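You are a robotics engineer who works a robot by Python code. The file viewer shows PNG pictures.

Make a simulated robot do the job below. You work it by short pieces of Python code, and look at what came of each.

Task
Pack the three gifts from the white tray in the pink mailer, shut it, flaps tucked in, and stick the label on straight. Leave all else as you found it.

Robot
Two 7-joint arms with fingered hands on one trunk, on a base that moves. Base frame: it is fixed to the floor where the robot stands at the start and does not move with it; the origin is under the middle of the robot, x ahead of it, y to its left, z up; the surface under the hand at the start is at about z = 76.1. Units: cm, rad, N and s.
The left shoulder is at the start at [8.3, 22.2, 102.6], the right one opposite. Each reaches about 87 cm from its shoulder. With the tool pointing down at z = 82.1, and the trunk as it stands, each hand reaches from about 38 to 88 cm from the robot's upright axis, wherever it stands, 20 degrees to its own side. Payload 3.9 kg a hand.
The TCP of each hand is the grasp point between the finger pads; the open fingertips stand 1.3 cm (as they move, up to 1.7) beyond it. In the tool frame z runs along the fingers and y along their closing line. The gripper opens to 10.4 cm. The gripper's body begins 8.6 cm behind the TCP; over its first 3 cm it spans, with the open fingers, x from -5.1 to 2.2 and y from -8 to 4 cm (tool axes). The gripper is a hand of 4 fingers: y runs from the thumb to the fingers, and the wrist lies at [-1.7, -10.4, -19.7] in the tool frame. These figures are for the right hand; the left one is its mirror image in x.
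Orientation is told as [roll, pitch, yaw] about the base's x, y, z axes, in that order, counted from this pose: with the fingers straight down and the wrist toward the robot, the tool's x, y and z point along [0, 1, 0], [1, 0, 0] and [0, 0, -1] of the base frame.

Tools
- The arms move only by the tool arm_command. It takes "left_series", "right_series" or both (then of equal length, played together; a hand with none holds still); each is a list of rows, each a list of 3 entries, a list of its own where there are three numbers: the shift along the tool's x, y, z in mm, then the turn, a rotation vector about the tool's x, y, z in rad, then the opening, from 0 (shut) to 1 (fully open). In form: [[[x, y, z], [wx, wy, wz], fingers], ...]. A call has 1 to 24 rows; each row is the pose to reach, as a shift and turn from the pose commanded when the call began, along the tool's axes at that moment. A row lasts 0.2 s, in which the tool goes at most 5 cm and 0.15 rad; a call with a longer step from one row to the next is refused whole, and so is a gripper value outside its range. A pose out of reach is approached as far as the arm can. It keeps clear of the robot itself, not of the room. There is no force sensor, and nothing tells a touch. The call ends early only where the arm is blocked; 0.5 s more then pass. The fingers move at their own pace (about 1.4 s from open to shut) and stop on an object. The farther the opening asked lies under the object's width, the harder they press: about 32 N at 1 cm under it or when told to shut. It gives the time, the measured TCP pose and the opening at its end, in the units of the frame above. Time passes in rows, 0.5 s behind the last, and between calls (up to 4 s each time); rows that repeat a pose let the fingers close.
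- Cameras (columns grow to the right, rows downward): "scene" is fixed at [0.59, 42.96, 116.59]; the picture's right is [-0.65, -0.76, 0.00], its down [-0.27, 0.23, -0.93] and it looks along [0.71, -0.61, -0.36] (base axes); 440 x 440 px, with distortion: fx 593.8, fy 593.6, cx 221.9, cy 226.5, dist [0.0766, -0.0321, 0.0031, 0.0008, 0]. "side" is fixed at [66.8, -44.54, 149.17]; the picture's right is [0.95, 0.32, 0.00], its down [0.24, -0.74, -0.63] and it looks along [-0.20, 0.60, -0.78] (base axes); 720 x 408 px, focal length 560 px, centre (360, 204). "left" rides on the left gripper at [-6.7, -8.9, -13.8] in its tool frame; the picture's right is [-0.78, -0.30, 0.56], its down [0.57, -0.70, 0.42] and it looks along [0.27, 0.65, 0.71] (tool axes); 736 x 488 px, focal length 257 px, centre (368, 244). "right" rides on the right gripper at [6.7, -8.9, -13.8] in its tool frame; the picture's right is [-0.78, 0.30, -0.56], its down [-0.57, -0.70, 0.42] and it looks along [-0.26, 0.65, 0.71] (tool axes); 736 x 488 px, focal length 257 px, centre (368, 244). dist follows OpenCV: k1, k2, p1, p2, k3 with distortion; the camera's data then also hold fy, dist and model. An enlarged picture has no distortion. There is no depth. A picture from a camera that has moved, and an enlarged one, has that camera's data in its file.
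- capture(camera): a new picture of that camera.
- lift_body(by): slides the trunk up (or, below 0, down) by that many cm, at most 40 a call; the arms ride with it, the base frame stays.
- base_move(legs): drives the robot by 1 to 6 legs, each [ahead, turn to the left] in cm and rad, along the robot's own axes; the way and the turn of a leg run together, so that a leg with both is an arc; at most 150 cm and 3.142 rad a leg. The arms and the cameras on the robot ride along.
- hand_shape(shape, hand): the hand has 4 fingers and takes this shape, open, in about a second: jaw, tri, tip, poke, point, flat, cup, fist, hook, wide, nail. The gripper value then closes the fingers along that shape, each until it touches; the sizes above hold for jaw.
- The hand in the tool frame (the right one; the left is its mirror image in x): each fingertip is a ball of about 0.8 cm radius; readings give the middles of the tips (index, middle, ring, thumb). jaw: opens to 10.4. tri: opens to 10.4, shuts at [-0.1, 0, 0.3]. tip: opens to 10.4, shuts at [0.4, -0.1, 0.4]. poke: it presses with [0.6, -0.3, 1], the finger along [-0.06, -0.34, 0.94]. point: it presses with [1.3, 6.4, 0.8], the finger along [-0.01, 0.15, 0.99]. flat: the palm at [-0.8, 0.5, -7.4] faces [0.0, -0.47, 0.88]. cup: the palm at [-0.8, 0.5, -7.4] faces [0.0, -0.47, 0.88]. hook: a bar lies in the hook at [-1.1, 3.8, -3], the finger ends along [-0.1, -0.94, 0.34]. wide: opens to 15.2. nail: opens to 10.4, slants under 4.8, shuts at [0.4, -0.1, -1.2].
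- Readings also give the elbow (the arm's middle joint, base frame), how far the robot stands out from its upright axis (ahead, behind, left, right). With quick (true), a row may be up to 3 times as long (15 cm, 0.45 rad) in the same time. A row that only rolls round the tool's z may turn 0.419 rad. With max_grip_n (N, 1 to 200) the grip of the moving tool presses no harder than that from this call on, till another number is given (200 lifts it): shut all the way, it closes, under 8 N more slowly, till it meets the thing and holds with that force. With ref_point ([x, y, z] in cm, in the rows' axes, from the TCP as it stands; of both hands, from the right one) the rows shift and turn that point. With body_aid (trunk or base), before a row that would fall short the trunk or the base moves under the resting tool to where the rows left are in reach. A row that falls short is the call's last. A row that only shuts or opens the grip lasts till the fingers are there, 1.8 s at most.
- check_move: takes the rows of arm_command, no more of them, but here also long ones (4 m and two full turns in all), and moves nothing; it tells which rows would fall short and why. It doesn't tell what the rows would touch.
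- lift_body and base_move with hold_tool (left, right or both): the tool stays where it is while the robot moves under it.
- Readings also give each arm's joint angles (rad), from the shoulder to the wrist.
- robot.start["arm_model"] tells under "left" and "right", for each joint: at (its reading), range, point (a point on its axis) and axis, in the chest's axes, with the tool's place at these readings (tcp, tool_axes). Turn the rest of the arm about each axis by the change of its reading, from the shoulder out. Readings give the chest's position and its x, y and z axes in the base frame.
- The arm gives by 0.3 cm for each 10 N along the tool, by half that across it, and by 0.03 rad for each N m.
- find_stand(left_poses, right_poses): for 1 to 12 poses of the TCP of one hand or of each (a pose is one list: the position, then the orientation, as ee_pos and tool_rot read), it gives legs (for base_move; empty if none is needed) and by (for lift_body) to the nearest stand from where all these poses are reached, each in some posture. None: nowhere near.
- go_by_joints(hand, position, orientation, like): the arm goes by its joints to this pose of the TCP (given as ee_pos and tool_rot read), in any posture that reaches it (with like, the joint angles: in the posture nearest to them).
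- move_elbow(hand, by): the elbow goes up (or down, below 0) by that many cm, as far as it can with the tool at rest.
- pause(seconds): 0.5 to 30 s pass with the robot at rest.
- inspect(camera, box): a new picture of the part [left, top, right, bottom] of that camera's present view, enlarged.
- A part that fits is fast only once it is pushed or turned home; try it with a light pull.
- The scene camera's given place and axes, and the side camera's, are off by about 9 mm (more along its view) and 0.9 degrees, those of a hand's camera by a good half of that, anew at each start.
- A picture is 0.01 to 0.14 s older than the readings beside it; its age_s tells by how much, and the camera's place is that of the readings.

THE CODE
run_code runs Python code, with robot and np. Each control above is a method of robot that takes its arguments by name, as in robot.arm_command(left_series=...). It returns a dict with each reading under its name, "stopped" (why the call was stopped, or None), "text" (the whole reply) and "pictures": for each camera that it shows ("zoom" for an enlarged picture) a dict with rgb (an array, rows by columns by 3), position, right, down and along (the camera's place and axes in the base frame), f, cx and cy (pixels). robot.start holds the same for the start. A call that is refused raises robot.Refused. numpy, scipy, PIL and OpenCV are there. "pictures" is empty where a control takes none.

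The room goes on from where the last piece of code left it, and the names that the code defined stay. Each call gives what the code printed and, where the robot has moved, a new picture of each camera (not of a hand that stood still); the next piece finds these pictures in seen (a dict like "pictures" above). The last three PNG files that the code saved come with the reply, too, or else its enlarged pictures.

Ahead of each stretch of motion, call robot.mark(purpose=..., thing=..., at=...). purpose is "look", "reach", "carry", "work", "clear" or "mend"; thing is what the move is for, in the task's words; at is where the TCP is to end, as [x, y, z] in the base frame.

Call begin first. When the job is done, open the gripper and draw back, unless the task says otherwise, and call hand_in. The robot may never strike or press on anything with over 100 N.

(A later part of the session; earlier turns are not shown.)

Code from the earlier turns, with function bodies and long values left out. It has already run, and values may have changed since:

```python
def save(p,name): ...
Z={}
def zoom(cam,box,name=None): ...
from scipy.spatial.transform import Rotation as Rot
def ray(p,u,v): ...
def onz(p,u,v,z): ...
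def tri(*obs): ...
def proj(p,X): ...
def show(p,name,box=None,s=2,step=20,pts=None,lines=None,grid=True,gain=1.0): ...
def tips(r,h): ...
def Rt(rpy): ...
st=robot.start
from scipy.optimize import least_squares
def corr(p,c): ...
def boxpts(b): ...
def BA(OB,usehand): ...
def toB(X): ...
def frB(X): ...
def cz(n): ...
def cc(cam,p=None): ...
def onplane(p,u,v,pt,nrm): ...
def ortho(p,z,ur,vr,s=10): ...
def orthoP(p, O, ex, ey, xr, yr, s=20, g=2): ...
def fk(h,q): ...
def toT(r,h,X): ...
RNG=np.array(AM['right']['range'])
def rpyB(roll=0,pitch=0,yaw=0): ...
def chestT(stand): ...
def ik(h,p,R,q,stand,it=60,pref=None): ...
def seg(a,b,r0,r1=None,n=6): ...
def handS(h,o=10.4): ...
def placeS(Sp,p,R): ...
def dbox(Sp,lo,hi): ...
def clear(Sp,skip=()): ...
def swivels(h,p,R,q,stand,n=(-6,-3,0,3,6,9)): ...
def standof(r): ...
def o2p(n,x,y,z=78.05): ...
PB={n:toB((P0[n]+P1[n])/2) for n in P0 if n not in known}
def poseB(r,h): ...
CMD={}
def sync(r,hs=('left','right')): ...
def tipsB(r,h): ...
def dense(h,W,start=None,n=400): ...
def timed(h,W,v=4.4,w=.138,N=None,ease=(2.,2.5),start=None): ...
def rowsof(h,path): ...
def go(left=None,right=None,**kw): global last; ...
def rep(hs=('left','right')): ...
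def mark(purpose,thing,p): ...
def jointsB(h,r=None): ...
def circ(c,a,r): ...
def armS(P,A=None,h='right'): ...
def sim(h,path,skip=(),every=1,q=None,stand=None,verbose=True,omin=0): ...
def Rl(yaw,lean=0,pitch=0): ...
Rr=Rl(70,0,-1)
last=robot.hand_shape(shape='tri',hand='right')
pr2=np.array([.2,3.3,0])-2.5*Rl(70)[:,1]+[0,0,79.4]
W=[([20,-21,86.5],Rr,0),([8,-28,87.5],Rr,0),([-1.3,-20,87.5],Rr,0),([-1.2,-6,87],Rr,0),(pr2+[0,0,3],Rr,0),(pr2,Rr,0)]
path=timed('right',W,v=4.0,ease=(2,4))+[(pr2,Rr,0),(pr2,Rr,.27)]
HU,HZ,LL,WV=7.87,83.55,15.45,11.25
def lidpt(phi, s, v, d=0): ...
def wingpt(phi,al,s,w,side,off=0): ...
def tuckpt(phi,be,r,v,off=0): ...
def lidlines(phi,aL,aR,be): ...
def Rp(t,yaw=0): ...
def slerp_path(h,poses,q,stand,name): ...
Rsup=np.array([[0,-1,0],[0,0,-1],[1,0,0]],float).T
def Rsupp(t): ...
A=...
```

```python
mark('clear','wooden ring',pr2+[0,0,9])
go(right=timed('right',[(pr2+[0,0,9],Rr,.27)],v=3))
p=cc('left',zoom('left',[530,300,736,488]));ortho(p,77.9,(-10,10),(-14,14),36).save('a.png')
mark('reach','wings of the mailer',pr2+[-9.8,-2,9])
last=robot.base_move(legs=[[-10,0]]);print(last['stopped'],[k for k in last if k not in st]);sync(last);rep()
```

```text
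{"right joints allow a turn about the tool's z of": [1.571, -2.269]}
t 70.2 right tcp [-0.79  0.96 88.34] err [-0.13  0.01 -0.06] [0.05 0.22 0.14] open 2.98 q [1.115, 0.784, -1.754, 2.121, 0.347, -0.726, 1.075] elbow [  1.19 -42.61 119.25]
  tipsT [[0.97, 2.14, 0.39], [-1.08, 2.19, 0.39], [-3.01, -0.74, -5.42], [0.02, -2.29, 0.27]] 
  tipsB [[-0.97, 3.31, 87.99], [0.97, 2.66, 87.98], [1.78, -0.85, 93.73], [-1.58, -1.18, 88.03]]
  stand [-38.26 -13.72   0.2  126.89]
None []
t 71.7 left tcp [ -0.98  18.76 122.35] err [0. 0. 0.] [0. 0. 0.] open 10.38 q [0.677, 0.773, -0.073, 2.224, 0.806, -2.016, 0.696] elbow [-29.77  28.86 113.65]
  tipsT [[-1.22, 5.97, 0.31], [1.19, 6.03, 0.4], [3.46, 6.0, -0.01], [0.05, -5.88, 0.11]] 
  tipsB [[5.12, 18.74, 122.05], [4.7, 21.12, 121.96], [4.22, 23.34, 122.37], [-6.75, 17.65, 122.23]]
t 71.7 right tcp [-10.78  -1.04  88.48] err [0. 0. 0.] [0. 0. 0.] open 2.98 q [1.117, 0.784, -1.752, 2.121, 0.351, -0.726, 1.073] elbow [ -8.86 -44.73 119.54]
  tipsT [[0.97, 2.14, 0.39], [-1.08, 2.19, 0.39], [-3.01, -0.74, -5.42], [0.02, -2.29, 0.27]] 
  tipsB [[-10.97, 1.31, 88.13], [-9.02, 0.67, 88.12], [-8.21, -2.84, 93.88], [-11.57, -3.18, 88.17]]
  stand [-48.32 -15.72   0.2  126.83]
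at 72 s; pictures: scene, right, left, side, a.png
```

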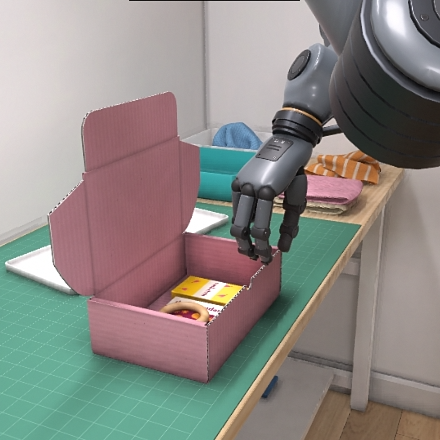

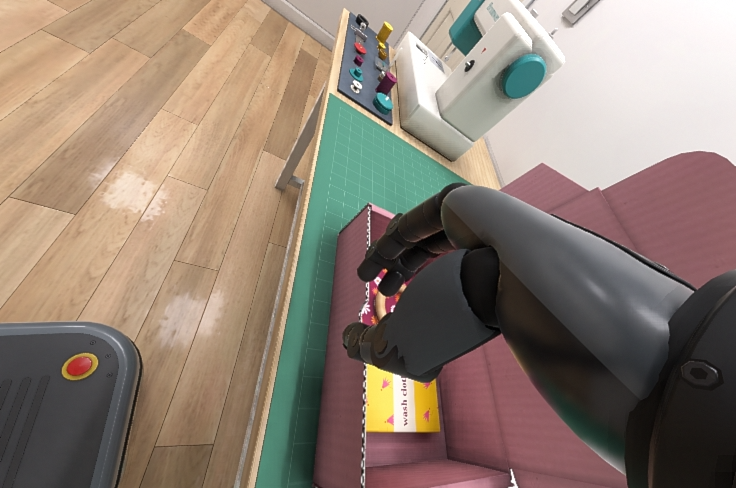

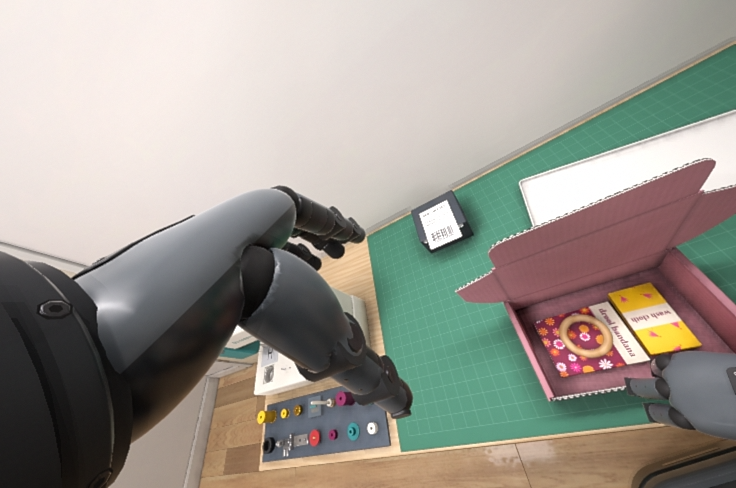

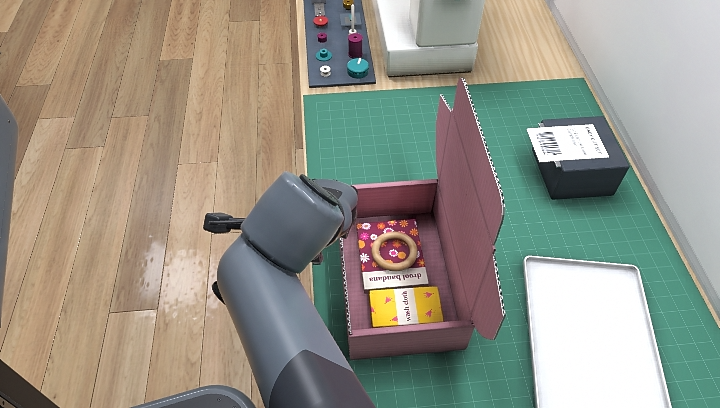

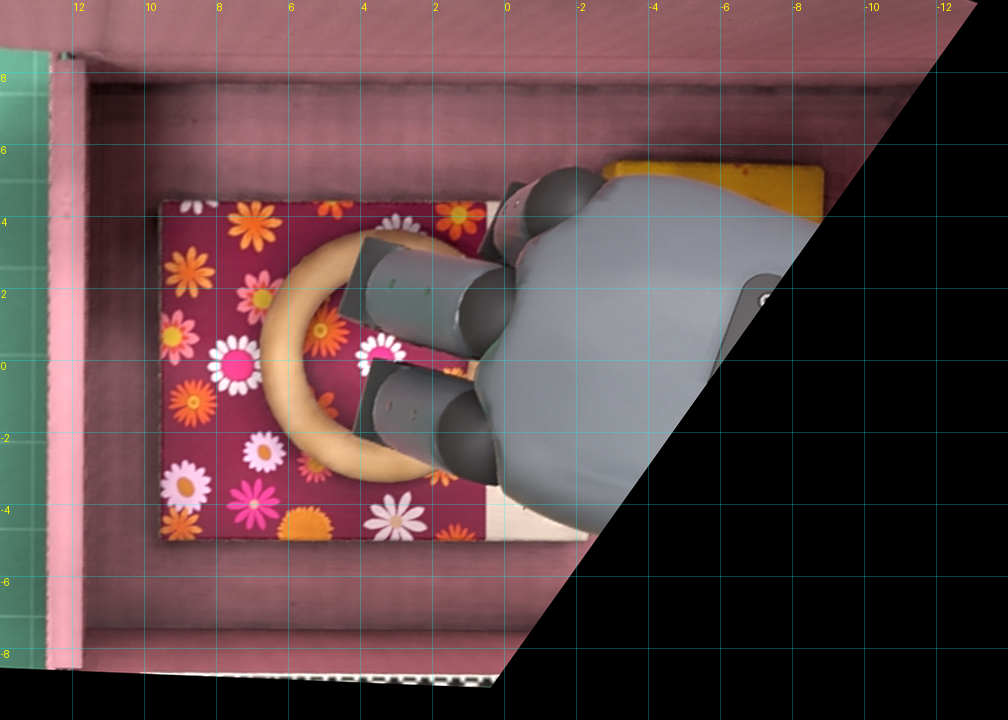

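```python
RW={'left':Rl(0,-55),'right':Rl(0,55)};SD={'left':1,'right':-1}
TI={'left':np.array([-1.05,3.9,.72]),'right':np.array([1.05,3.9,.72])}
def wtcp(h,al,w=5.2,s=6.3,phi=0,off=1.0): return wingpt(phi,al,s,w,SD[h],off)-RW[h]@TI[h]
WL=[(wtcp('left',0,10.5,12,0,2.2),Rl(0,-45),.6),(wtcp('left',0,7.5,7.2,0,2.2),RW['left'],.6),(wtcp('left',0,5.2,6.3,0,1.7),RW['left'],.6)]
WR=[([-7,-15,90.5],Rl(40,22),.45),(wtcp('right',0,12,7.2,0,-1),Rl(5,50),.6),(wtcp('right',0,8.5,6.6,0,2.2),RW['right'],.6)]
pl=timed('left',WL);prr=timed('right',WR);N=max(len(pl),len(prr));print(len(pl),len(prr))
pl=timed('left',WL,N=N);prr=timed('right',WR,N=N)
q=sim('left',pl,every=2);sim('right',prr,every=2)
sw=timed('left',[(wtcp('left',a,5.2-.5*min(a,90)/90),RW['left'],.6) for a in range(0,121,15)],start=pl[-1],v=1.2)
sim('left',sw,q=q,every=2,skip=('wings','wtip'))
print(robot.check_move(left_series=rowsof('left',pl),right_series=rowsof('right',prr))['text'])
```

```text
11 14
0 [ -0.68  19.04 121.66] e0.00 [ 0.66  0.77 -0.06  2.21  0.81 -1.99  0.68] elb [-30.  29. 113.] lid 32.0 | lid 16.6
2 [  1.36  20.74 116.71] e0.00 [ 0.52  0.72  0.01  2.14  0.82 -1.82  0.59] elb [-33.  28. 110.] lid 30.1 | lid 13.2
4 [  3.46  22.05 110.79] e0.00 [ 0.41  0.64  0.06  2.01  0.88 -1.64  0.46] elb [-35.  26. 107.] lid 26.7 | lid 10.4
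6 [  5.1   22.73 104.63] e0.00 [ 0.35  0.56  0.11  1.84  0.98 -1.49  0.32] elb [-36.  25. 105.] lid 23.3 | wtip 8.4
8 [ 6.04 22.93 98.31] e0.00 [ 0.33  0.49  0.16  1.62  1.14 -1.4   0.13] elb [-36.  23. 104.] lid 21.7 | wtip 4.3
10 [ 6.17 22.06 92.61] e0.00 [ 0.35  0.42  0.21  1.38  1.29 -1.36 -0.05] elb [-35.  22. 103.] wtip 19.5 | wtip 3.1
12 [ 5.83 18.25 89.55] e0.00 [ 0.3   0.35  0.19  1.37  1.3  -1.31 -0.07] elb [-36.  19. 102.] wtip 16.0 | wtip 0.8
13 [ 5.67 17.64 89.4 ] e0.00 [ 0.29  0.34  0.18  1.39  1.3  -1.3  -0.06] elb [-36.  19. 102.] wtip 15.6 | wtip 0.5
0 [-10.69  -1.84  88.63] e0.00 [ 1.11  0.82 -1.74  2.14  0.35 -0.72  1.09] elb [ -9. -45. 120.] lid 15.5 | front 4.0
2 [-9.71 -7.32 89.61] e0.00 [ 1.01  1.04 -1.69  2.25  0.34 -0.65  1.2 ] elb [-12. -52. 121.] lid 15.6 | front 4.7
4 [ -7.92 -12.98  90.4 ] e0.00 [ 0.87  1.27 -1.61  2.31  0.33 -0.5   1.34] elb [-17. -57. 123.] lid 18.0 | wr 5.0
6 [ -5.48 -17.74  90.49] e0.00 [ 0.67  1.42 -1.47  2.27  0.25 -0.32  1.55] elb [-21. -61. 123.] wtip 19.5 | wr 6.5
8 [ -2.46 -21.71  90.45] e0.01 [ 0.32  1.46 -1.15  2.17  0.09 -0.15  1.81] elb [-25. -62. 122.] table 21.0 | wtip 6.0
10 [  1.43 -24.23  90.35] e0.00 [ 0.02  1.32 -0.82  2.03  0.05 -0.06  1.94] elb [-29. -63. 118.] table 18.2 | wtip 4.8
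12 [  5.66 -21.62  89.81] e0.00 [ 0.02  1.09 -0.75  1.91  0.06 -0.1   1.95] elb [-29. -60. 112.] table 15.7 | wtip 2.5
13 [  6.17 -20.94  89.7 ] e0.00 [ 0.03  1.06 -0.75  1.89  0.05 -0.11  1.95] elb [-29. -59. 111.] table 15.4 | wtip 2.3
0 [ 5.39 17.64 89.4 ] e0.00 [ 0.28  0.33  0.18  1.4   1.3  -1.3  -0.06] elb [-37.  19. 102.] table 18.0 | lid 4.8
2 [ 3.41 17.63 89.4 ] e0.00 [ 0.22  0.33  0.2   1.48  1.3  -1.32 -0.05] elb [-38.  19. 101.] table 18.0 | lid 4.6
4 [ 1.34 16.77 89.4 ] e0.00 [ 0.14  0.32  0.2   1.58  1.29 -1.32 -0.02] elb [-41.  18. 100.] table 18.0 | lid 4.4
6 [-0.16 15.12 89.4 ] e0.00 [ 0.07  0.29  0.18  1.68  1.27 -1.32  0.  ] elb [-42.  17. 100.] table 18.0 | lid 4.1
8 [-0.78 12.96 89.4 ] e0.00 [ 0.03  0.26  0.15  1.74  1.24 -1.3   0.03] elb [-44.  16.  99.] table 18.0 | wl 3.1
10 [-0.67 11.17 89.4 ] e0.00 [ 0.02  0.24  0.12  1.77  1.21 -1.28  0.06] elb [-44.  15.  99.] front 18.1 | wl 2.4
11 [-0.6  10.96 89.4 ] e0.00 [ 0.02  0.23  0.11  1.78  1.2  -1.27  0.06] elb [-44.  15.  99.] front 17.9 | wl 2.3
every row is in reach
left fingertips at the last pose, as now bent (base frame): [[61.7, 18.9, 90.0], [61.2, 20.1, 88.0], [60.5, 21.7, 86.3], [50.5, 14.8, 89.1]]
right fingertips at the last pose, as now bent (base frame): [[74.1, -15.7, 90.1], [74.6, -16.8, 88.5], [74.4, -23.3, 90.3], [70.2, -18.2, 89.4]]
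at 72 s; pictures: scene, side
```

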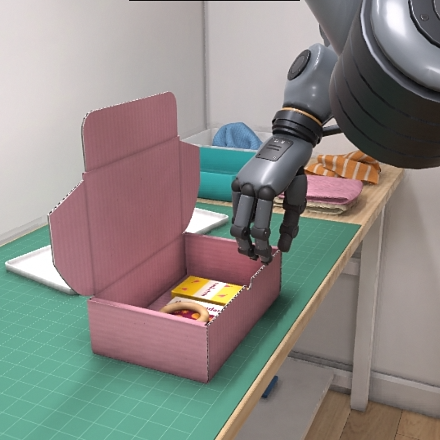

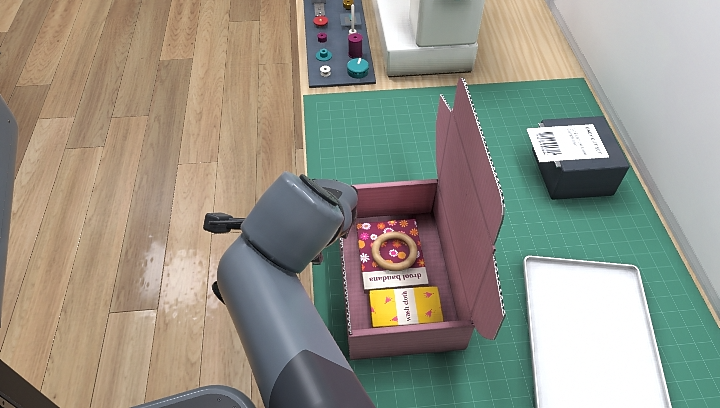

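```python
mark('reach','wings of the mailer',pl[-1][0])
go(left=pl,right=prr)
def look(phi,aL,aR,be,cams_=(('scene',[30,80,300,400]),('side',[310,60,550,380]),('left',None))):
    for (c,b),n in zip(cams_,'abc'):
        p=cc(c,zoom(c,b) if b else robot.capture(camera=c)['pictures'][c]);Z['L'+c]=p
        show(p,n+'.png',s=2 if c=='scene' else 1.5,step=50,lines=lidlines(phi,aL,aR,be),pts=np.vstack([tips(last,'left'),tips(last,'right')]),grid=False)
look(0,0,0,0)
```

```text
{"left joints allow a turn about the tool's z of": [0.873, -2.443], "right joints allow a turn about the tool's z of": [2.443, -6.283]}
t 75.0 left tcp [ 5.91 17.63 89.16] err [ 0.24 -0.01 -0.24] [ 0.17 -0.11  0.12] open 6.48 q [0.272, 0.436, 0.072, 1.389, 1.408, -1.208, -0.047] elbow [-36.84  21.23 102.73]
  tipsT [[-1.02, 3.86, 0.49], [1.09, 3.85, 0.41], [3.37, 3.88, 0.08], [-0.04, -3.95, 0.26]] 
  tipsB [[9.77, 16.65, 89.72], [9.76, 17.93, 88.04], [9.79, 19.51, 86.37], [1.96, 17.38, 89.04]]
t 75.0 right tcp [  6.19 -20.7   89.69] err [ 0.02  0.24 -0.01] [ 0.06  0.17 -0.11] open 6.08 q [0.017, 1.035, -0.735, 1.904, 0.129, -0.129, 1.852] elbow [-29.15 -58.75 110.75]
  tipsT [[1.05, 3.91, 0.39], [-1.12, 3.82, 0.34], [-3.01, -0.74, -5.42], [0.03, -3.98, 0.27]] 
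  tipsB [[10.1, -19.78, 90.32], [10.01, -21.07, 88.57], [5.44, -26.86, 90.33], [2.21, -20.45, 89.57]]
  stand [-48.04 -15.61   0.2  127.01]
at 75 s; pictures: scene, right, left, side, a.png, b.png, c.png
```

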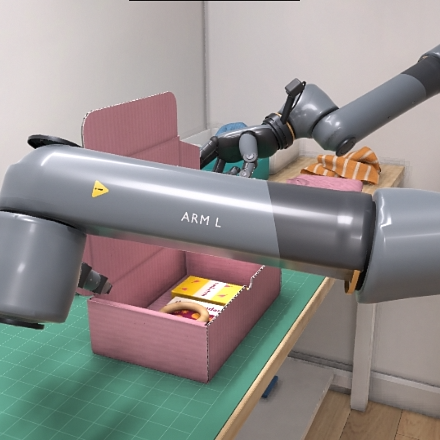

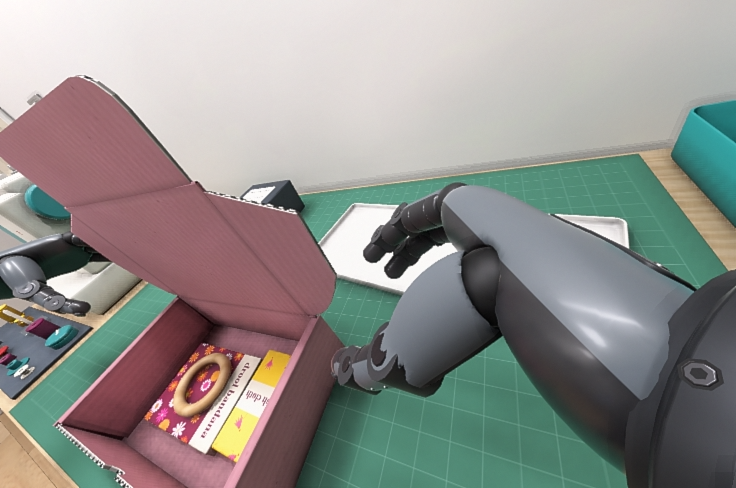

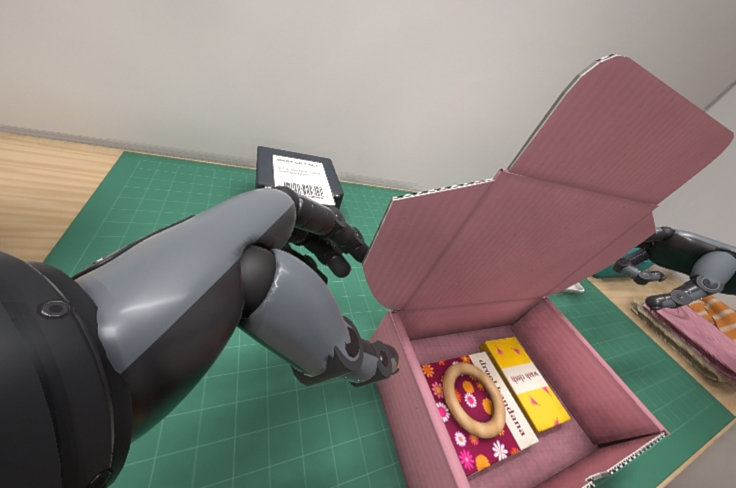

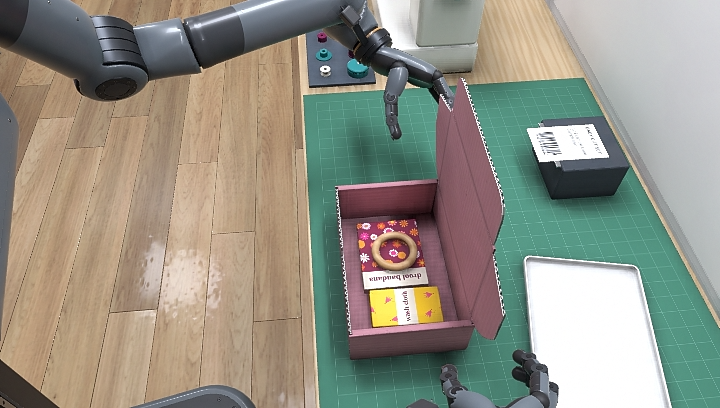

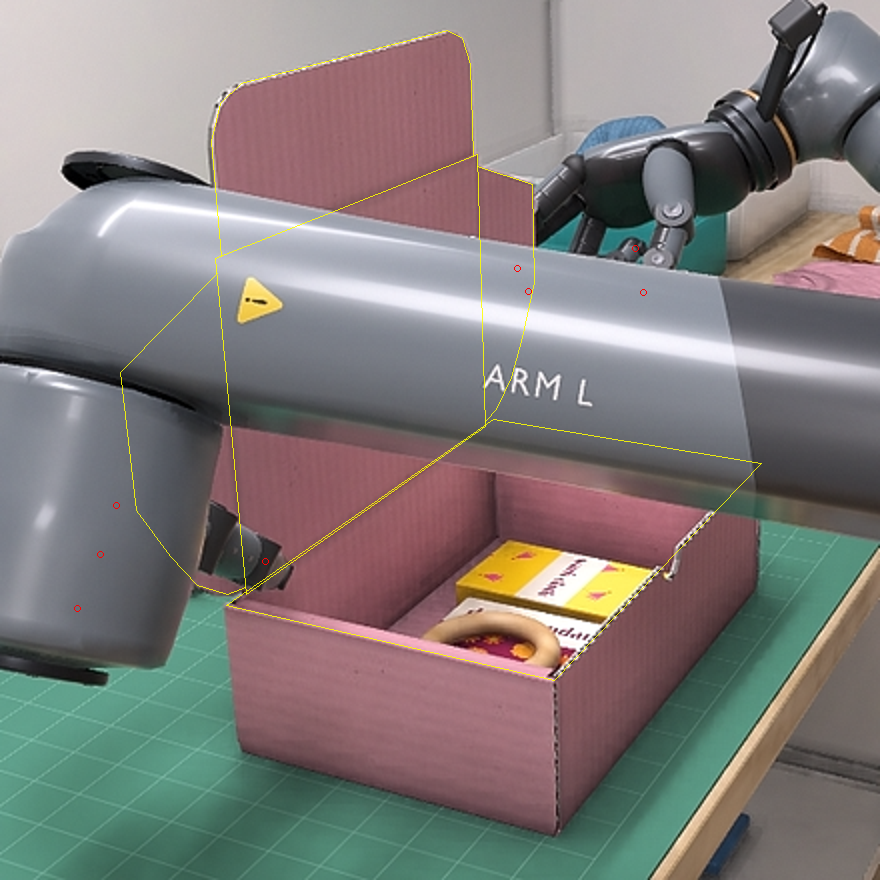

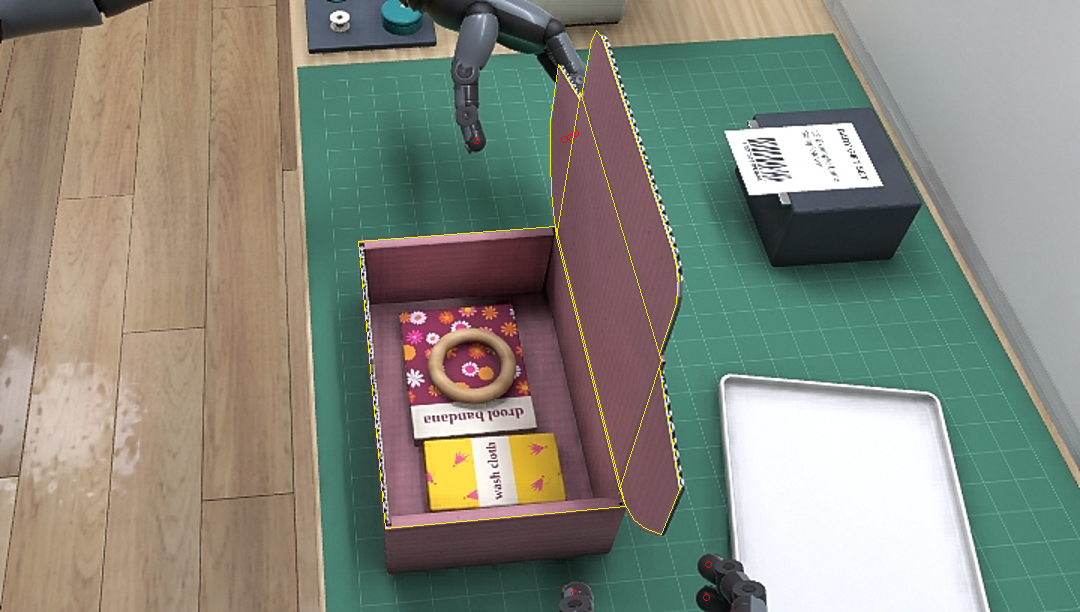

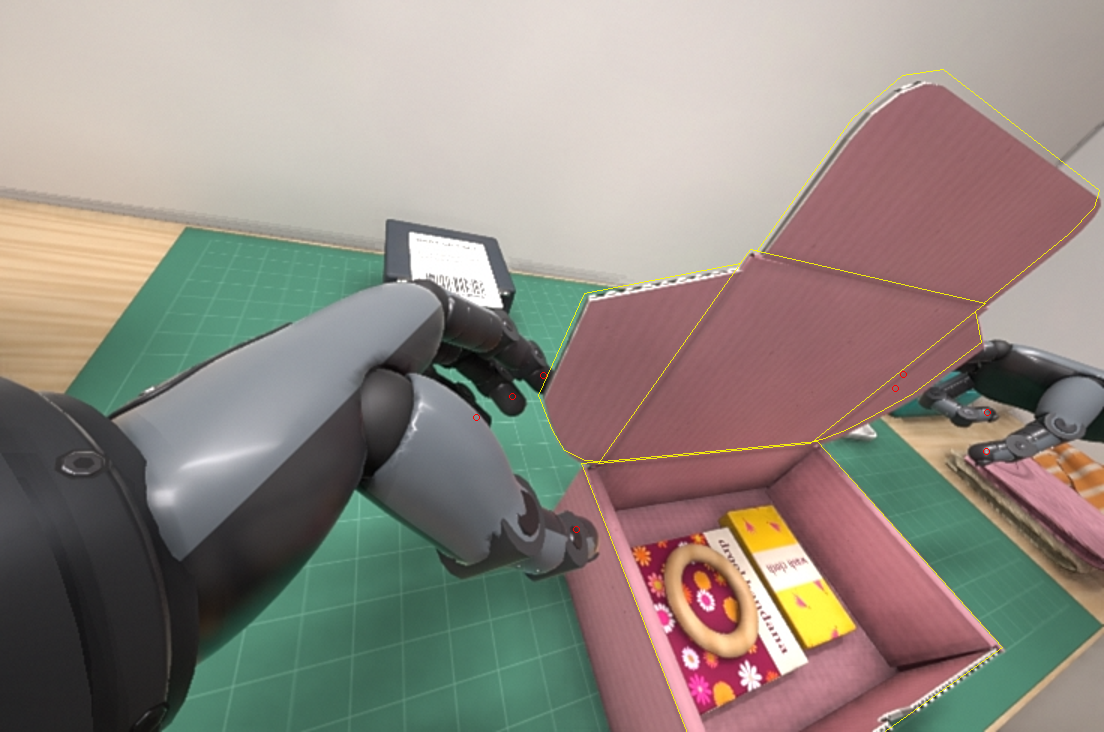

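```python
wf=lambda a:5.2-.5*min(a,90)/90
sw=timed('left',[(wtcp('left',a,wf(a)),RW['left'],.6) for a in (0,15,30,45,55)],v=1.0,ease=(1.5,1.5))
mark('work','left wing of the mailer',sw[-1][0]);go(left=sw)
look(0,55,0,0)
```

```text
{"left joints allow a turn about the tool's z of": [1.222, -2.967]}
t 76.8 left tcp [ 0.74 16.06 89.09] err [ 0.21 -0.01 -0.31] [ 0.11 -0.11  0.18] open 6.38 q [0.08, 0.428, 0.087, 1.63, 1.398, -1.206, 0.009] elbow [-42.77  20.58 101.17]
  tipsT [[-1.07, 3.9, 0.34], [1.09, 3.85, 0.41], [3.37, 3.88, 0.08], [-0.04, -3.95, 0.26]] 
  tipsB [[4.65, 15.18, 89.78], [4.6, 16.36, 87.97], [4.62, 17.94, 86.29], [-3.21, 15.81, 88.97]]
  stand [-48.   -15.58   0.2  127.01]
at 77 s; pictures: scene, left, side, a.png, b.png, c.png
```

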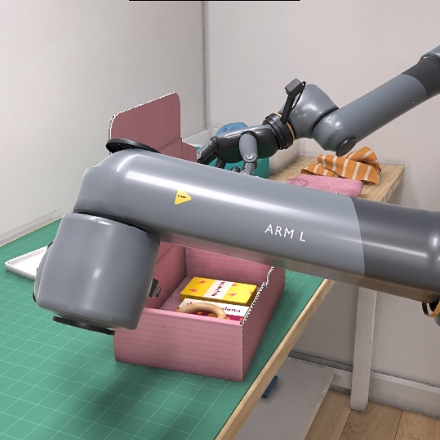

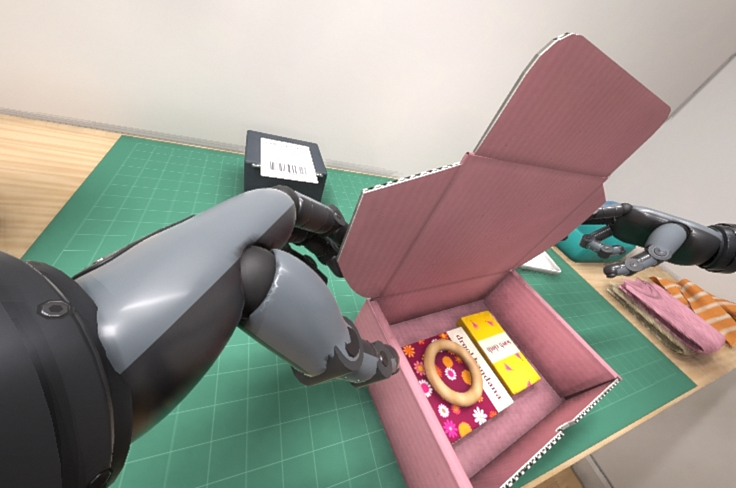

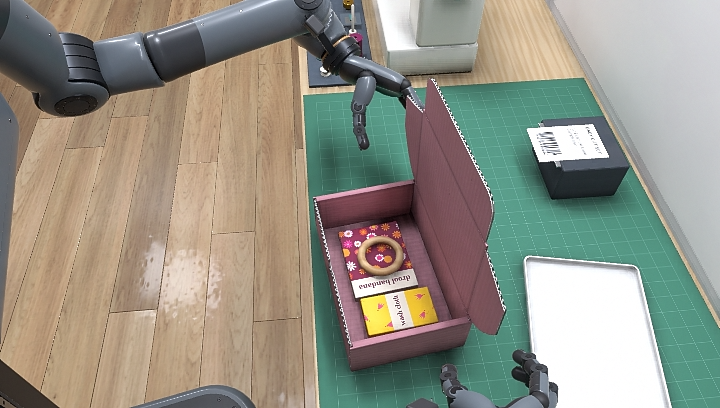

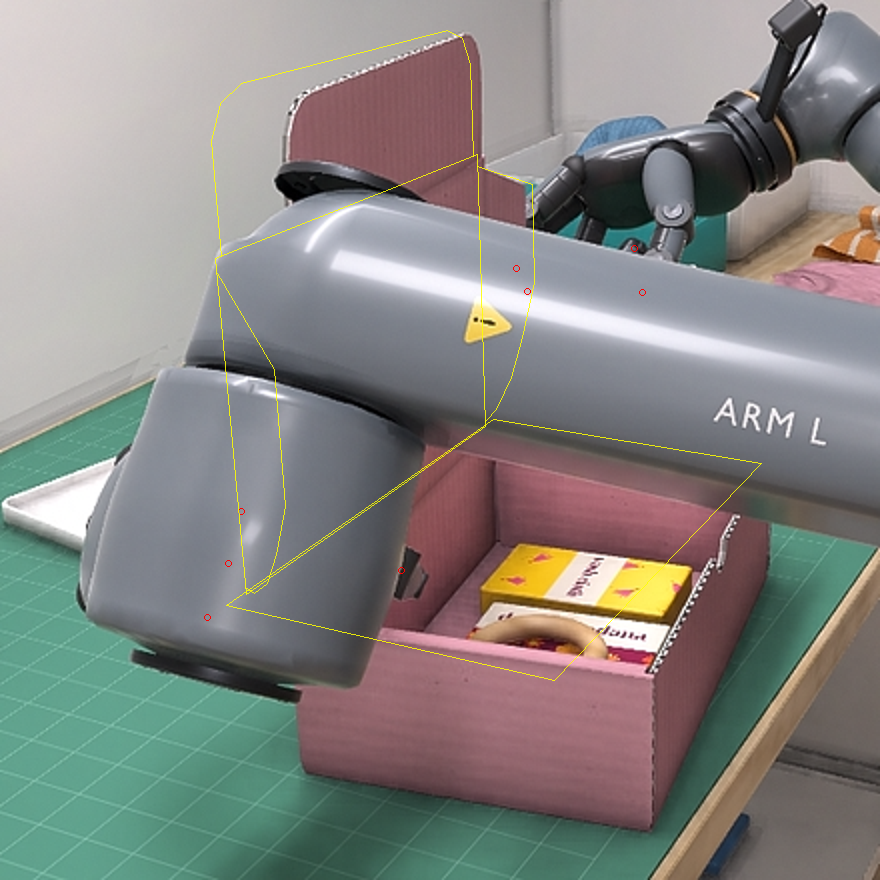

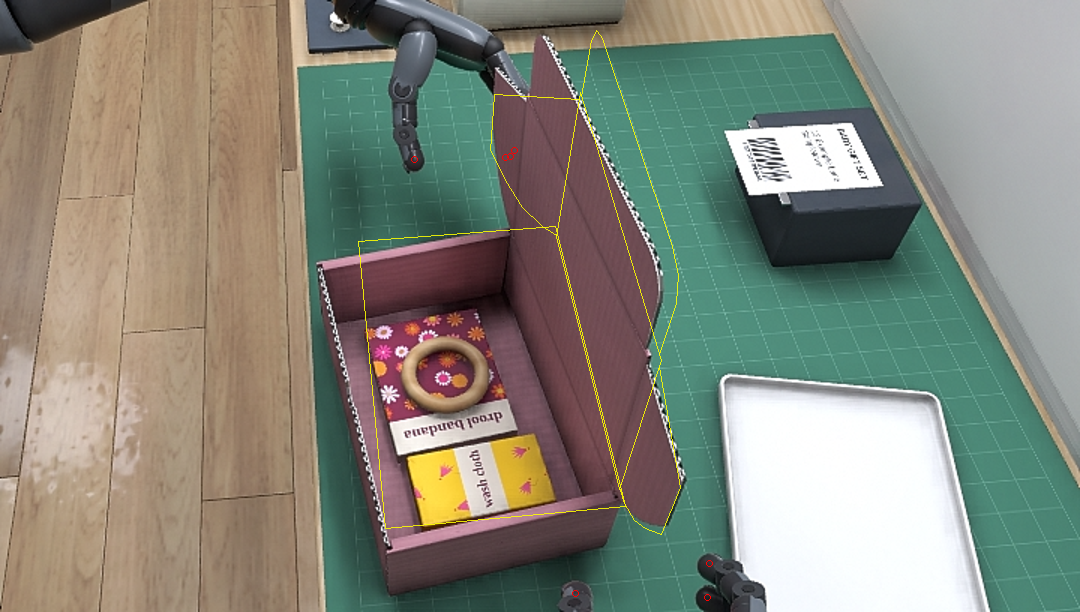

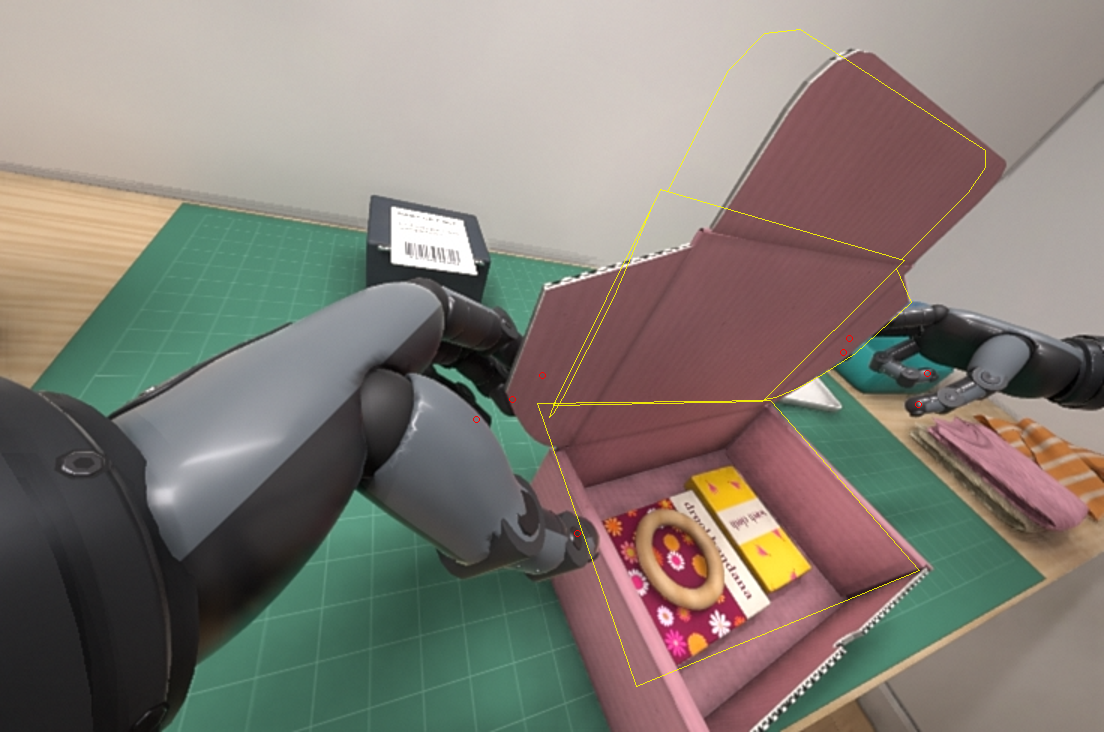

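```python
BX=dict(u=0.,v=0.,yaw=0.,phi=0.,aL=0.,aR=0.,be=0.)
def Rz(d): return Rot.from_euler('z',d,degrees=True).as_matrix()
def inbox(X,b=None):
    b=b or BX;return np.array(X,float)@Rz(b['yaw']).T+[b['u'],b['v'],0]
def mpt(n,b):
    ph=b['phi']
    if n in('FLt','FRt','BLt','BRt','FLb','FRb','BLb','BRb'): X=PB[n]
    elif n in('WL','WR','WL2','WR2'): sd=1 if n[1]=='L' else -1;X=wingpt(ph,b['a'+n[1]],12.45 if len(n)==2 else 6.7,6.4,sd)
    elif n in('CL','CR'): X=lidpt(ph,LL,WV*(1 if n=='CL' else -1))
    elif n in('HL','HR'): X=lidpt(ph,14.85,WV*(1 if n=='HL' else -1))
    elif n in('TL','TR'): X=tuckpt(ph,b['be'],6.8,8.6*(1 if n=='TL' else -1))
    elif n in('TL2','TR2'): X=tuckpt(ph,b['be'],6.15,10.15*(1 if n=='TL2' else -1))
    return inbox(X,b)
def fit(obs,keys):
    def mk(x): b=dict(BX);b.update(zip(keys,x));return b
    def res(x):
        b=mk(x);r=[]
        for p,n,u,v in obs:
            X=frB(mpt(n,b));r+=list((proj(p,X)[0]-[u,v])/p['f']*np.linalg.norm(X-p['position']))
        return np.r_[r,1e-4*(x-[BX[k] for k in keys])]
    s=least_squares(res,np.array([BX[k] for k in keys],float));BX.update(zip(keys,map(float,s.x)))
    print({k:round(v,2) for k,v in BX.items()},'res',s.fun[:-len(keys)])
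def lines(b=None):
    b=b or BX;return [frB(inbox(toB(l),b)) for l in lidlines(b['phi'],b['aL'],b['aR'],b['be'])]
DEF=(('scene',[30,80,300,400]),('side',[300,60,550,400]),('left',None))
def look(cams_=DEF,b=None,ov=True,grid=True):
    for (c,bb),n in zip(cams_,'abc'):
        p=cc(c,zoom(c,bb) if bb else robot.capture(camera=c)['pictures'][c]);Z['L'+c]=p
        show(p,n+'.png',s=2 if c=='scene' else 1.5,step=50,lines=lines(b) if ov else None,pts=np.vstack([tips(last,'left'),tips(last,'right')]),grid=grid)
ps,pl_=Z['Lside'],Z['Lleft']
fit([(ps,n,u/1.5,v/1.5) for n,u,v in[('FLt',317,263),('FRt',386,550),('BLt',510,230),('BRt',621,499),('FRb',389,596),('WL',498,69),('WR',684,480),('HL',526,100)]]+[(Z['Lscene'],'FLb',651/2,830/2),(Z['Lscene'],'BLb',305/2,772/2),(Z['Lscene'],'FLt',651/2,677/2)],['u','v','yaw','phi','aL','aR'])
look((('right',None),('side',[300,60,550,400]),('left',None)))
```

```text
{'u': -1.85, 'v': -0.7, 'yaw': 7.72, 'phi': 1.19, 'aL': 0.26, 'aR': -1.13, 'be': 0.0} res [-0.04  0.01  0.05  0.17  0.1  -0.22 -0.05  0.05 -0.05  0.07 -0.01 -0.07 -0.01 -0.03  0.01  0.02  0.    0.08 -0.09 -0.04  0.05 -0.01]
at 77 s; pictures: a.png, b.png, c.png
```

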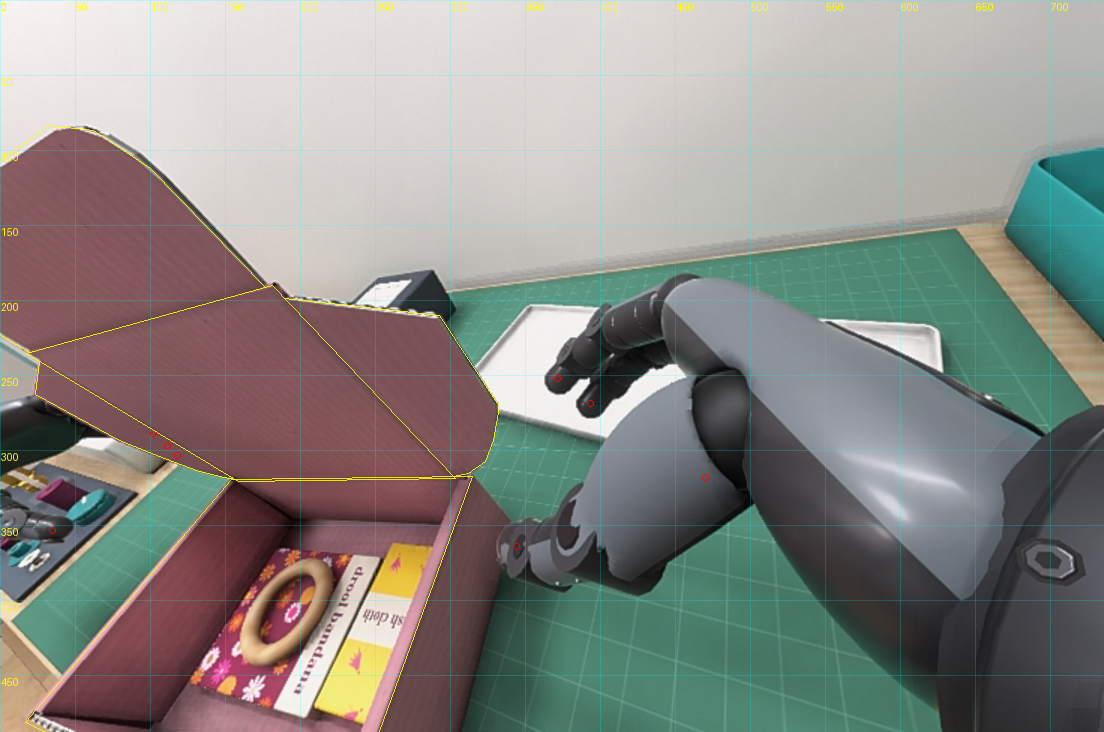

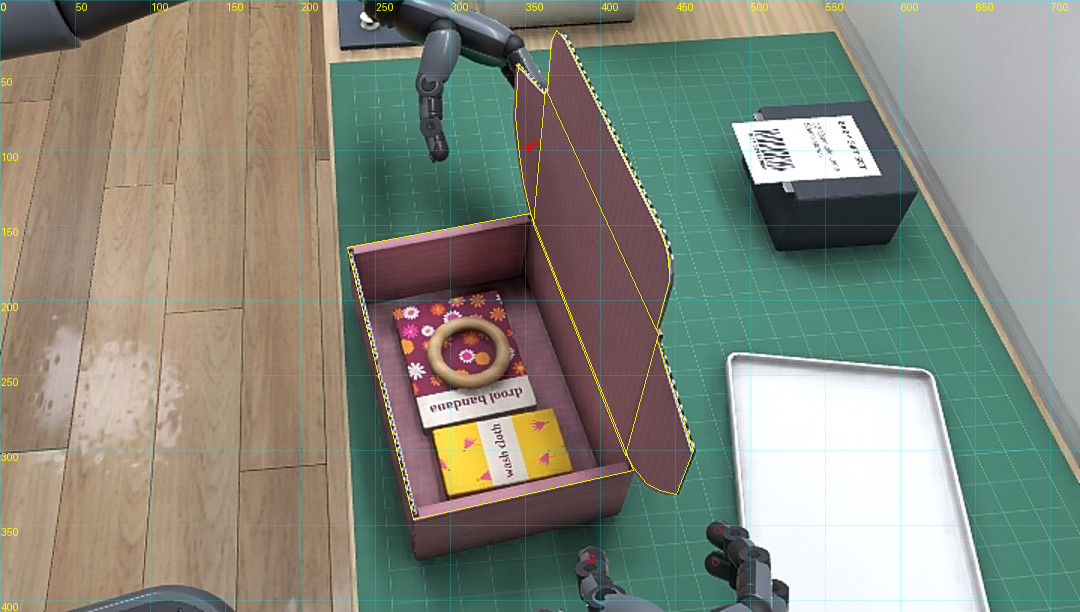

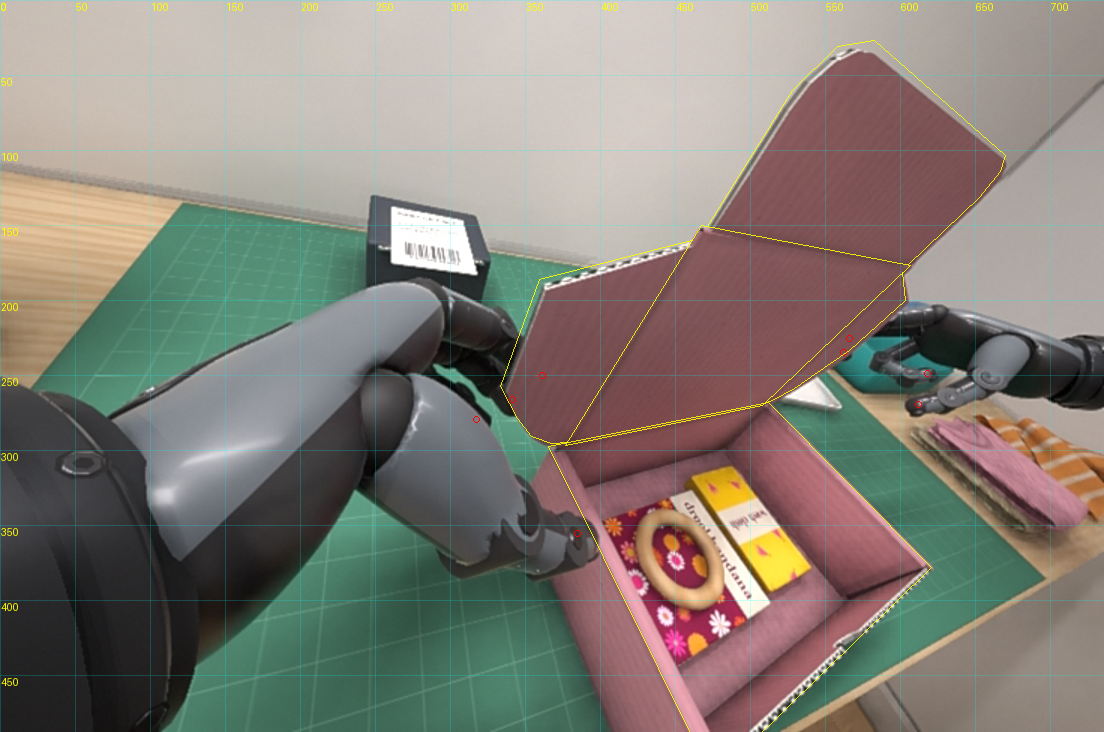

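```python
BX.update(phi=0.5,aL=0,aR=0)
def wingpose(h,al,b,hy=None,w=3.7,s=10.3,lean=55,tip=np.array([0,-.1,.55])):
    sd=SD[h];hy=al if hy is None else hy
    R=Rz(b['yaw'])@Rl(sd*hy,-sd*lean)
    return inbox(wingpt(b['phi'],al,s,w,sd),b)-R@tip,R
def bmix(a,b,t): return {k:a[k]+(b[k]-a[k])*t for k in a}
B0=dict(BX);B1=dict(BX,u=.3,v=0,yaw=0,phi=0)
def allS(h,p,R,g,q,stand):
    q,e,P=ik(h,p,R,q,stand,60);A_=fk(h,q)[3]@chestT(stand)[1].T
    return q,e,P,armS(P,A_,h),placeS(handS(h,g*10.4),p,R)
def sim2(pl,pr,qs=None,every=1):
    stand=standof(last);qs=dict(qs or {h:np.array(last[h+'_joint angles']) for h in SD})
    for k,(a,b) in enumerate(zip(pl,pr)):
        o={}
        for h,c in(('left',a),('right',b)):
            o[h]=allS(h,*c,qs[h],stand);qs[h]=o[h][0]
        SL=np.vstack(o['left'][3:]);SR=np.vstack(o['right'][3:])
        d=np.linalg.norm(SL[:,None,:3]-SR[None,:,:3],axis=2)-SL[:,None,3]-SR[None,:,3];i,j=np.unravel_index(d.argmin(),d.shape)
        if k%every==0 or k==len(pl)-1: print(k,'gap %.1f'%d.min(),SL[i,:3].round(0),'| L e%.1f'%o['left'][1],qs['left'],o['left'][2][3].round(0),'| R e%.1f'%o['right'][1],qs['right'],o['right'][2][3].round(0))
    return qs
seq=[(a,bmix(B0,B1,min(1,a/50))) for a in np.arange(0,81,5.)]
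pl=[(*wingpose('left',a,b),0) for a,b in seq];prr=[(*wingpose('right',a,b),0) for a,b in seq]
sim2(pl,prr,every=2)
print(robot.check_move(left_series=rowsof('left',pl),right_series=rowsof('right',prr))['text'])
```

```text
0 gap 27.7 [ 5. 15. 95.] | L e0.0 [ 0.09  0.42  0.07  1.77  1.26 -1.12  0.26] [-42.  20. 101.] | R e0.0 [ 0.36  1.13 -0.98  1.92  0.28 -0.14  1.88] [-22. -58. 114.]
2 gap 27.9 [ 5. 15. 95.] | L e0.0 [ 0.02  0.37  0.05  1.86  1.1  -1.02  0.4 ] [-44.  19. 100.] | R e0.0 [ 0.1   0.94 -0.75  2.01  0.06 -0.38  1.93] [-28. -57. 109.]
4 gap 27.6 [ 4. 15. 94.] | L e0.0 [-0.05  0.3   0.02  1.94  0.89 -0.94  0.55] [-46.  16.  99.] | R e0.0 [-0.04  0.74 -0.65  2.05 -0.18 -0.58  2.  ] [-32. -54. 104.]
6 gap 26.8 [ 4. 14. 94.] | L e0.0 [-0.09  0.19 -0.02  2.    0.64 -0.88  0.7 ] [-47.  13.  98.] | R e0.0 [-0.13  0.53 -0.64  2.05 -0.44 -0.75  2.08] [-36. -49. 101.]
8 gap 23.3 [-26.  11. 102.] | L e0.0 [-0.13  0.05 -0.05  2.02  0.37 -0.84  0.83] [-47.   9.  98.] | R e0.0 [-0.17  0.35 -0.66  2.02 -0.69 -0.9   2.18] [-38. -45.  99.]
10 gap 14.8 [-25.   7. 102.] | L e0.0 [-0.16 -0.11 -0.08  2.02  0.1  -0.79  0.93] [-46.   4.  98.] | R e0.0 [-0.18  0.19 -0.7   1.94 -0.9  -1.06  2.3 ] [-39. -40.  98.]
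12 gap 6.6 [-23.   3. 103.] | L e0.0 [-0.22 -0.33 -0.1   2.   -0.22 -0.71  1.03] [-46.  -2. 100.] | R e0.0 [-0.17  0.07 -0.73  1.85 -1.06 -1.21  2.41] [-39. -37.  98.]
14 gap 0.1 [-20.   1. 101.] | L e0.0 [-0.27 -0.34 -0.21  1.94 -0.64 -0.65  1.47] [-47.  -3. 100.] | R e0.0 [-0.13 -0.05 -0.74  1.73 -1.17 -1.36  2.51] [-39. -33.  98.]
16 gap -6.0 [-18.  -1. 100.] | L e0.0 [-0.29 -0.34 -0.27  1.85 -1.01 -0.71  1.88] [-48.  -3. 100.] | R e0.0 [-0.07 -0.17 -0.72  1.59 -1.26 -1.5   2.62] [-38. -29.  99.]
right hand would fall short: row 17 (row 17: the arm would meet the other arm; short by 0.3 cm and 0.07 rad; another posture of the arm reaches the last pose; with body_aid the robot looks for a place from which the rows are in reach)
left fingertips at the last pose, as now bent (base frame): [[56.7, 15.6, 94.5], [55.5, 15.3, 92.8], [54.0, 14.9, 91.3], [58.1, 7.8, 93.8]]
right fingertips at the last pose, as now bent (base frame): [[69.8, -12.9, 94.7], [68.8, -13.5, 92.9], [61.4, -13.1, 94.7], [64.8, -6.8, 93.9]]
at 77 s; pictures: scene, side
```

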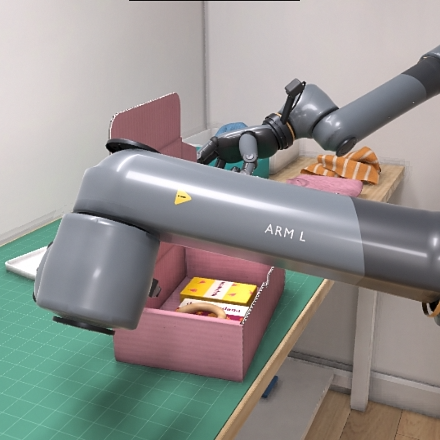

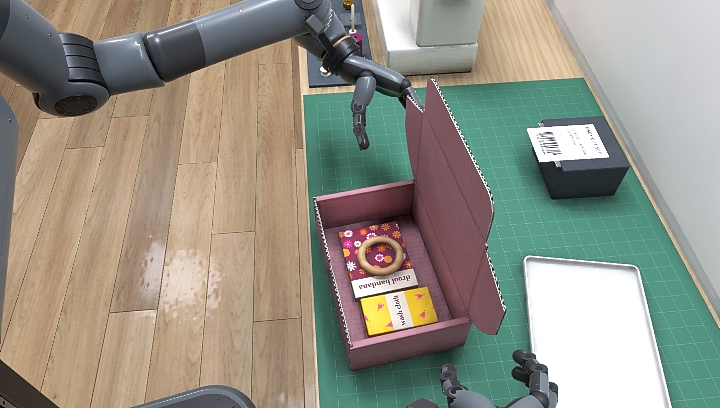

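```python
gl=wingpose('left',0,B0);gr=wingpose('right',0,B0)
mark('mend','wings of the mailer',gl[0])
last=robot.hand_shape(shape='jaw',hand='right');CMD['right'][2]=1.
WL=[(CMD['left'][0]+[1.5,0,1.0],CMD['left'][1],.6),(*gl,.42)]
WR=[(gr[0]-3.2*gr[1][:,2]*[1,1,.3],gr[1],.6),(*gr,.42)]
pl=timed('left',WL,N=6);prr=timed('right',WR,N=6)
for a,b in zip(pl,prr):
    print(*[np.round(((c[0]+c[1]@np.array([sx*x,sg*(c[2]*5.2+.8),.6])-[B0['u'],B0['v'],0])@Rz(B0['yaw'])),1) for c,sx in((a,-1),(b,1)) for x,sg in((1.05,1),(0,-1))])
go(left=pl,right=prr)
look((('right',None),('side',[300,60,550,400]),('left',None)),grid=False)
```

```text
[ 8.8 14.6 90.2] [ 1.1 16.3 89.3] [ 11.5 -20.6  91.1] [ -0.1 -19.9  90.2]
[10.  14.5 91.1] [ 2.3 16.1 90.3] [ 12.  -19.5  93.2] [  1.5 -19.5  92.3]
[10.9 14.4 92.7] [ 3.7 15.6 91.9] [ 12.  -18.   94.9] [  3.2 -18.5  94.1]
[11.  14.3 93.9] [ 4.5 15.2 93. ] [ 11.6 -16.2  95.2] [  4.3 -16.8  94.3]
[10.9 14.3 94.5] [ 4.8 15.  93.6] [ 11.1 -14.8  94.9] [  4.8 -15.4  94. ]
[10.9 14.3 94.7] [ 4.9 14.9 93.8] [ 10.9 -14.3  94.7] [  4.9 -14.9  93.8]
{"left joints allow a turn about the tool's z of": [1.571, -2.967], "right joints allow a turn about the tool's z of": [2.967, -5.934]}
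t 79.4 left tcp [ 4.   15.77 93.88] err [ 0.11  0.15 -0.29] [0.25 0.27 0.19] open 4.31 q [0.101, 0.419, 0.07, 1.752, 1.253, -1.127, 0.253] elbow [-41.93  20.35 101.26]
  tipsT [[-0.92, 2.95, 0.44], [1.08, 2.98, 0.44], [3.24, 2.94, -0.02], [0.03, -3.0, 0.31]] 
  tipsB [[7.05, 15.3, 94.37], [6.91, 16.44, 92.73], [6.64, 18.05, 91.23], [1.06, 15.13, 93.69]]
t 79.4 right tcp [  8.23 -14.9   94.02] err [ 0.2   0.   -0.15] [0.29 0.04 0.08] open 4.57 q [0.367, 1.119, -0.984, 1.911, 0.291, -0.136, 1.869] elbow [-22.12 -58.28 114.04]
  tipsT [[1.05, 2.98, 0.41], [-1.05, 2.99, 0.41], [-3.25, 3.06, 0.08], [0.06, -3.19, 0.27]] 
  tipsB [[11.06, -13.57, 94.65], [11.23, -14.75, 92.92], [11.51, -16.25, 91.3], [5.04, -15.08, 93.92]]
  stand [-48.04 -15.6    0.2  127.01]
at 79 s; pictures: scene, right, left, side, a.png, b.png, c.png
```

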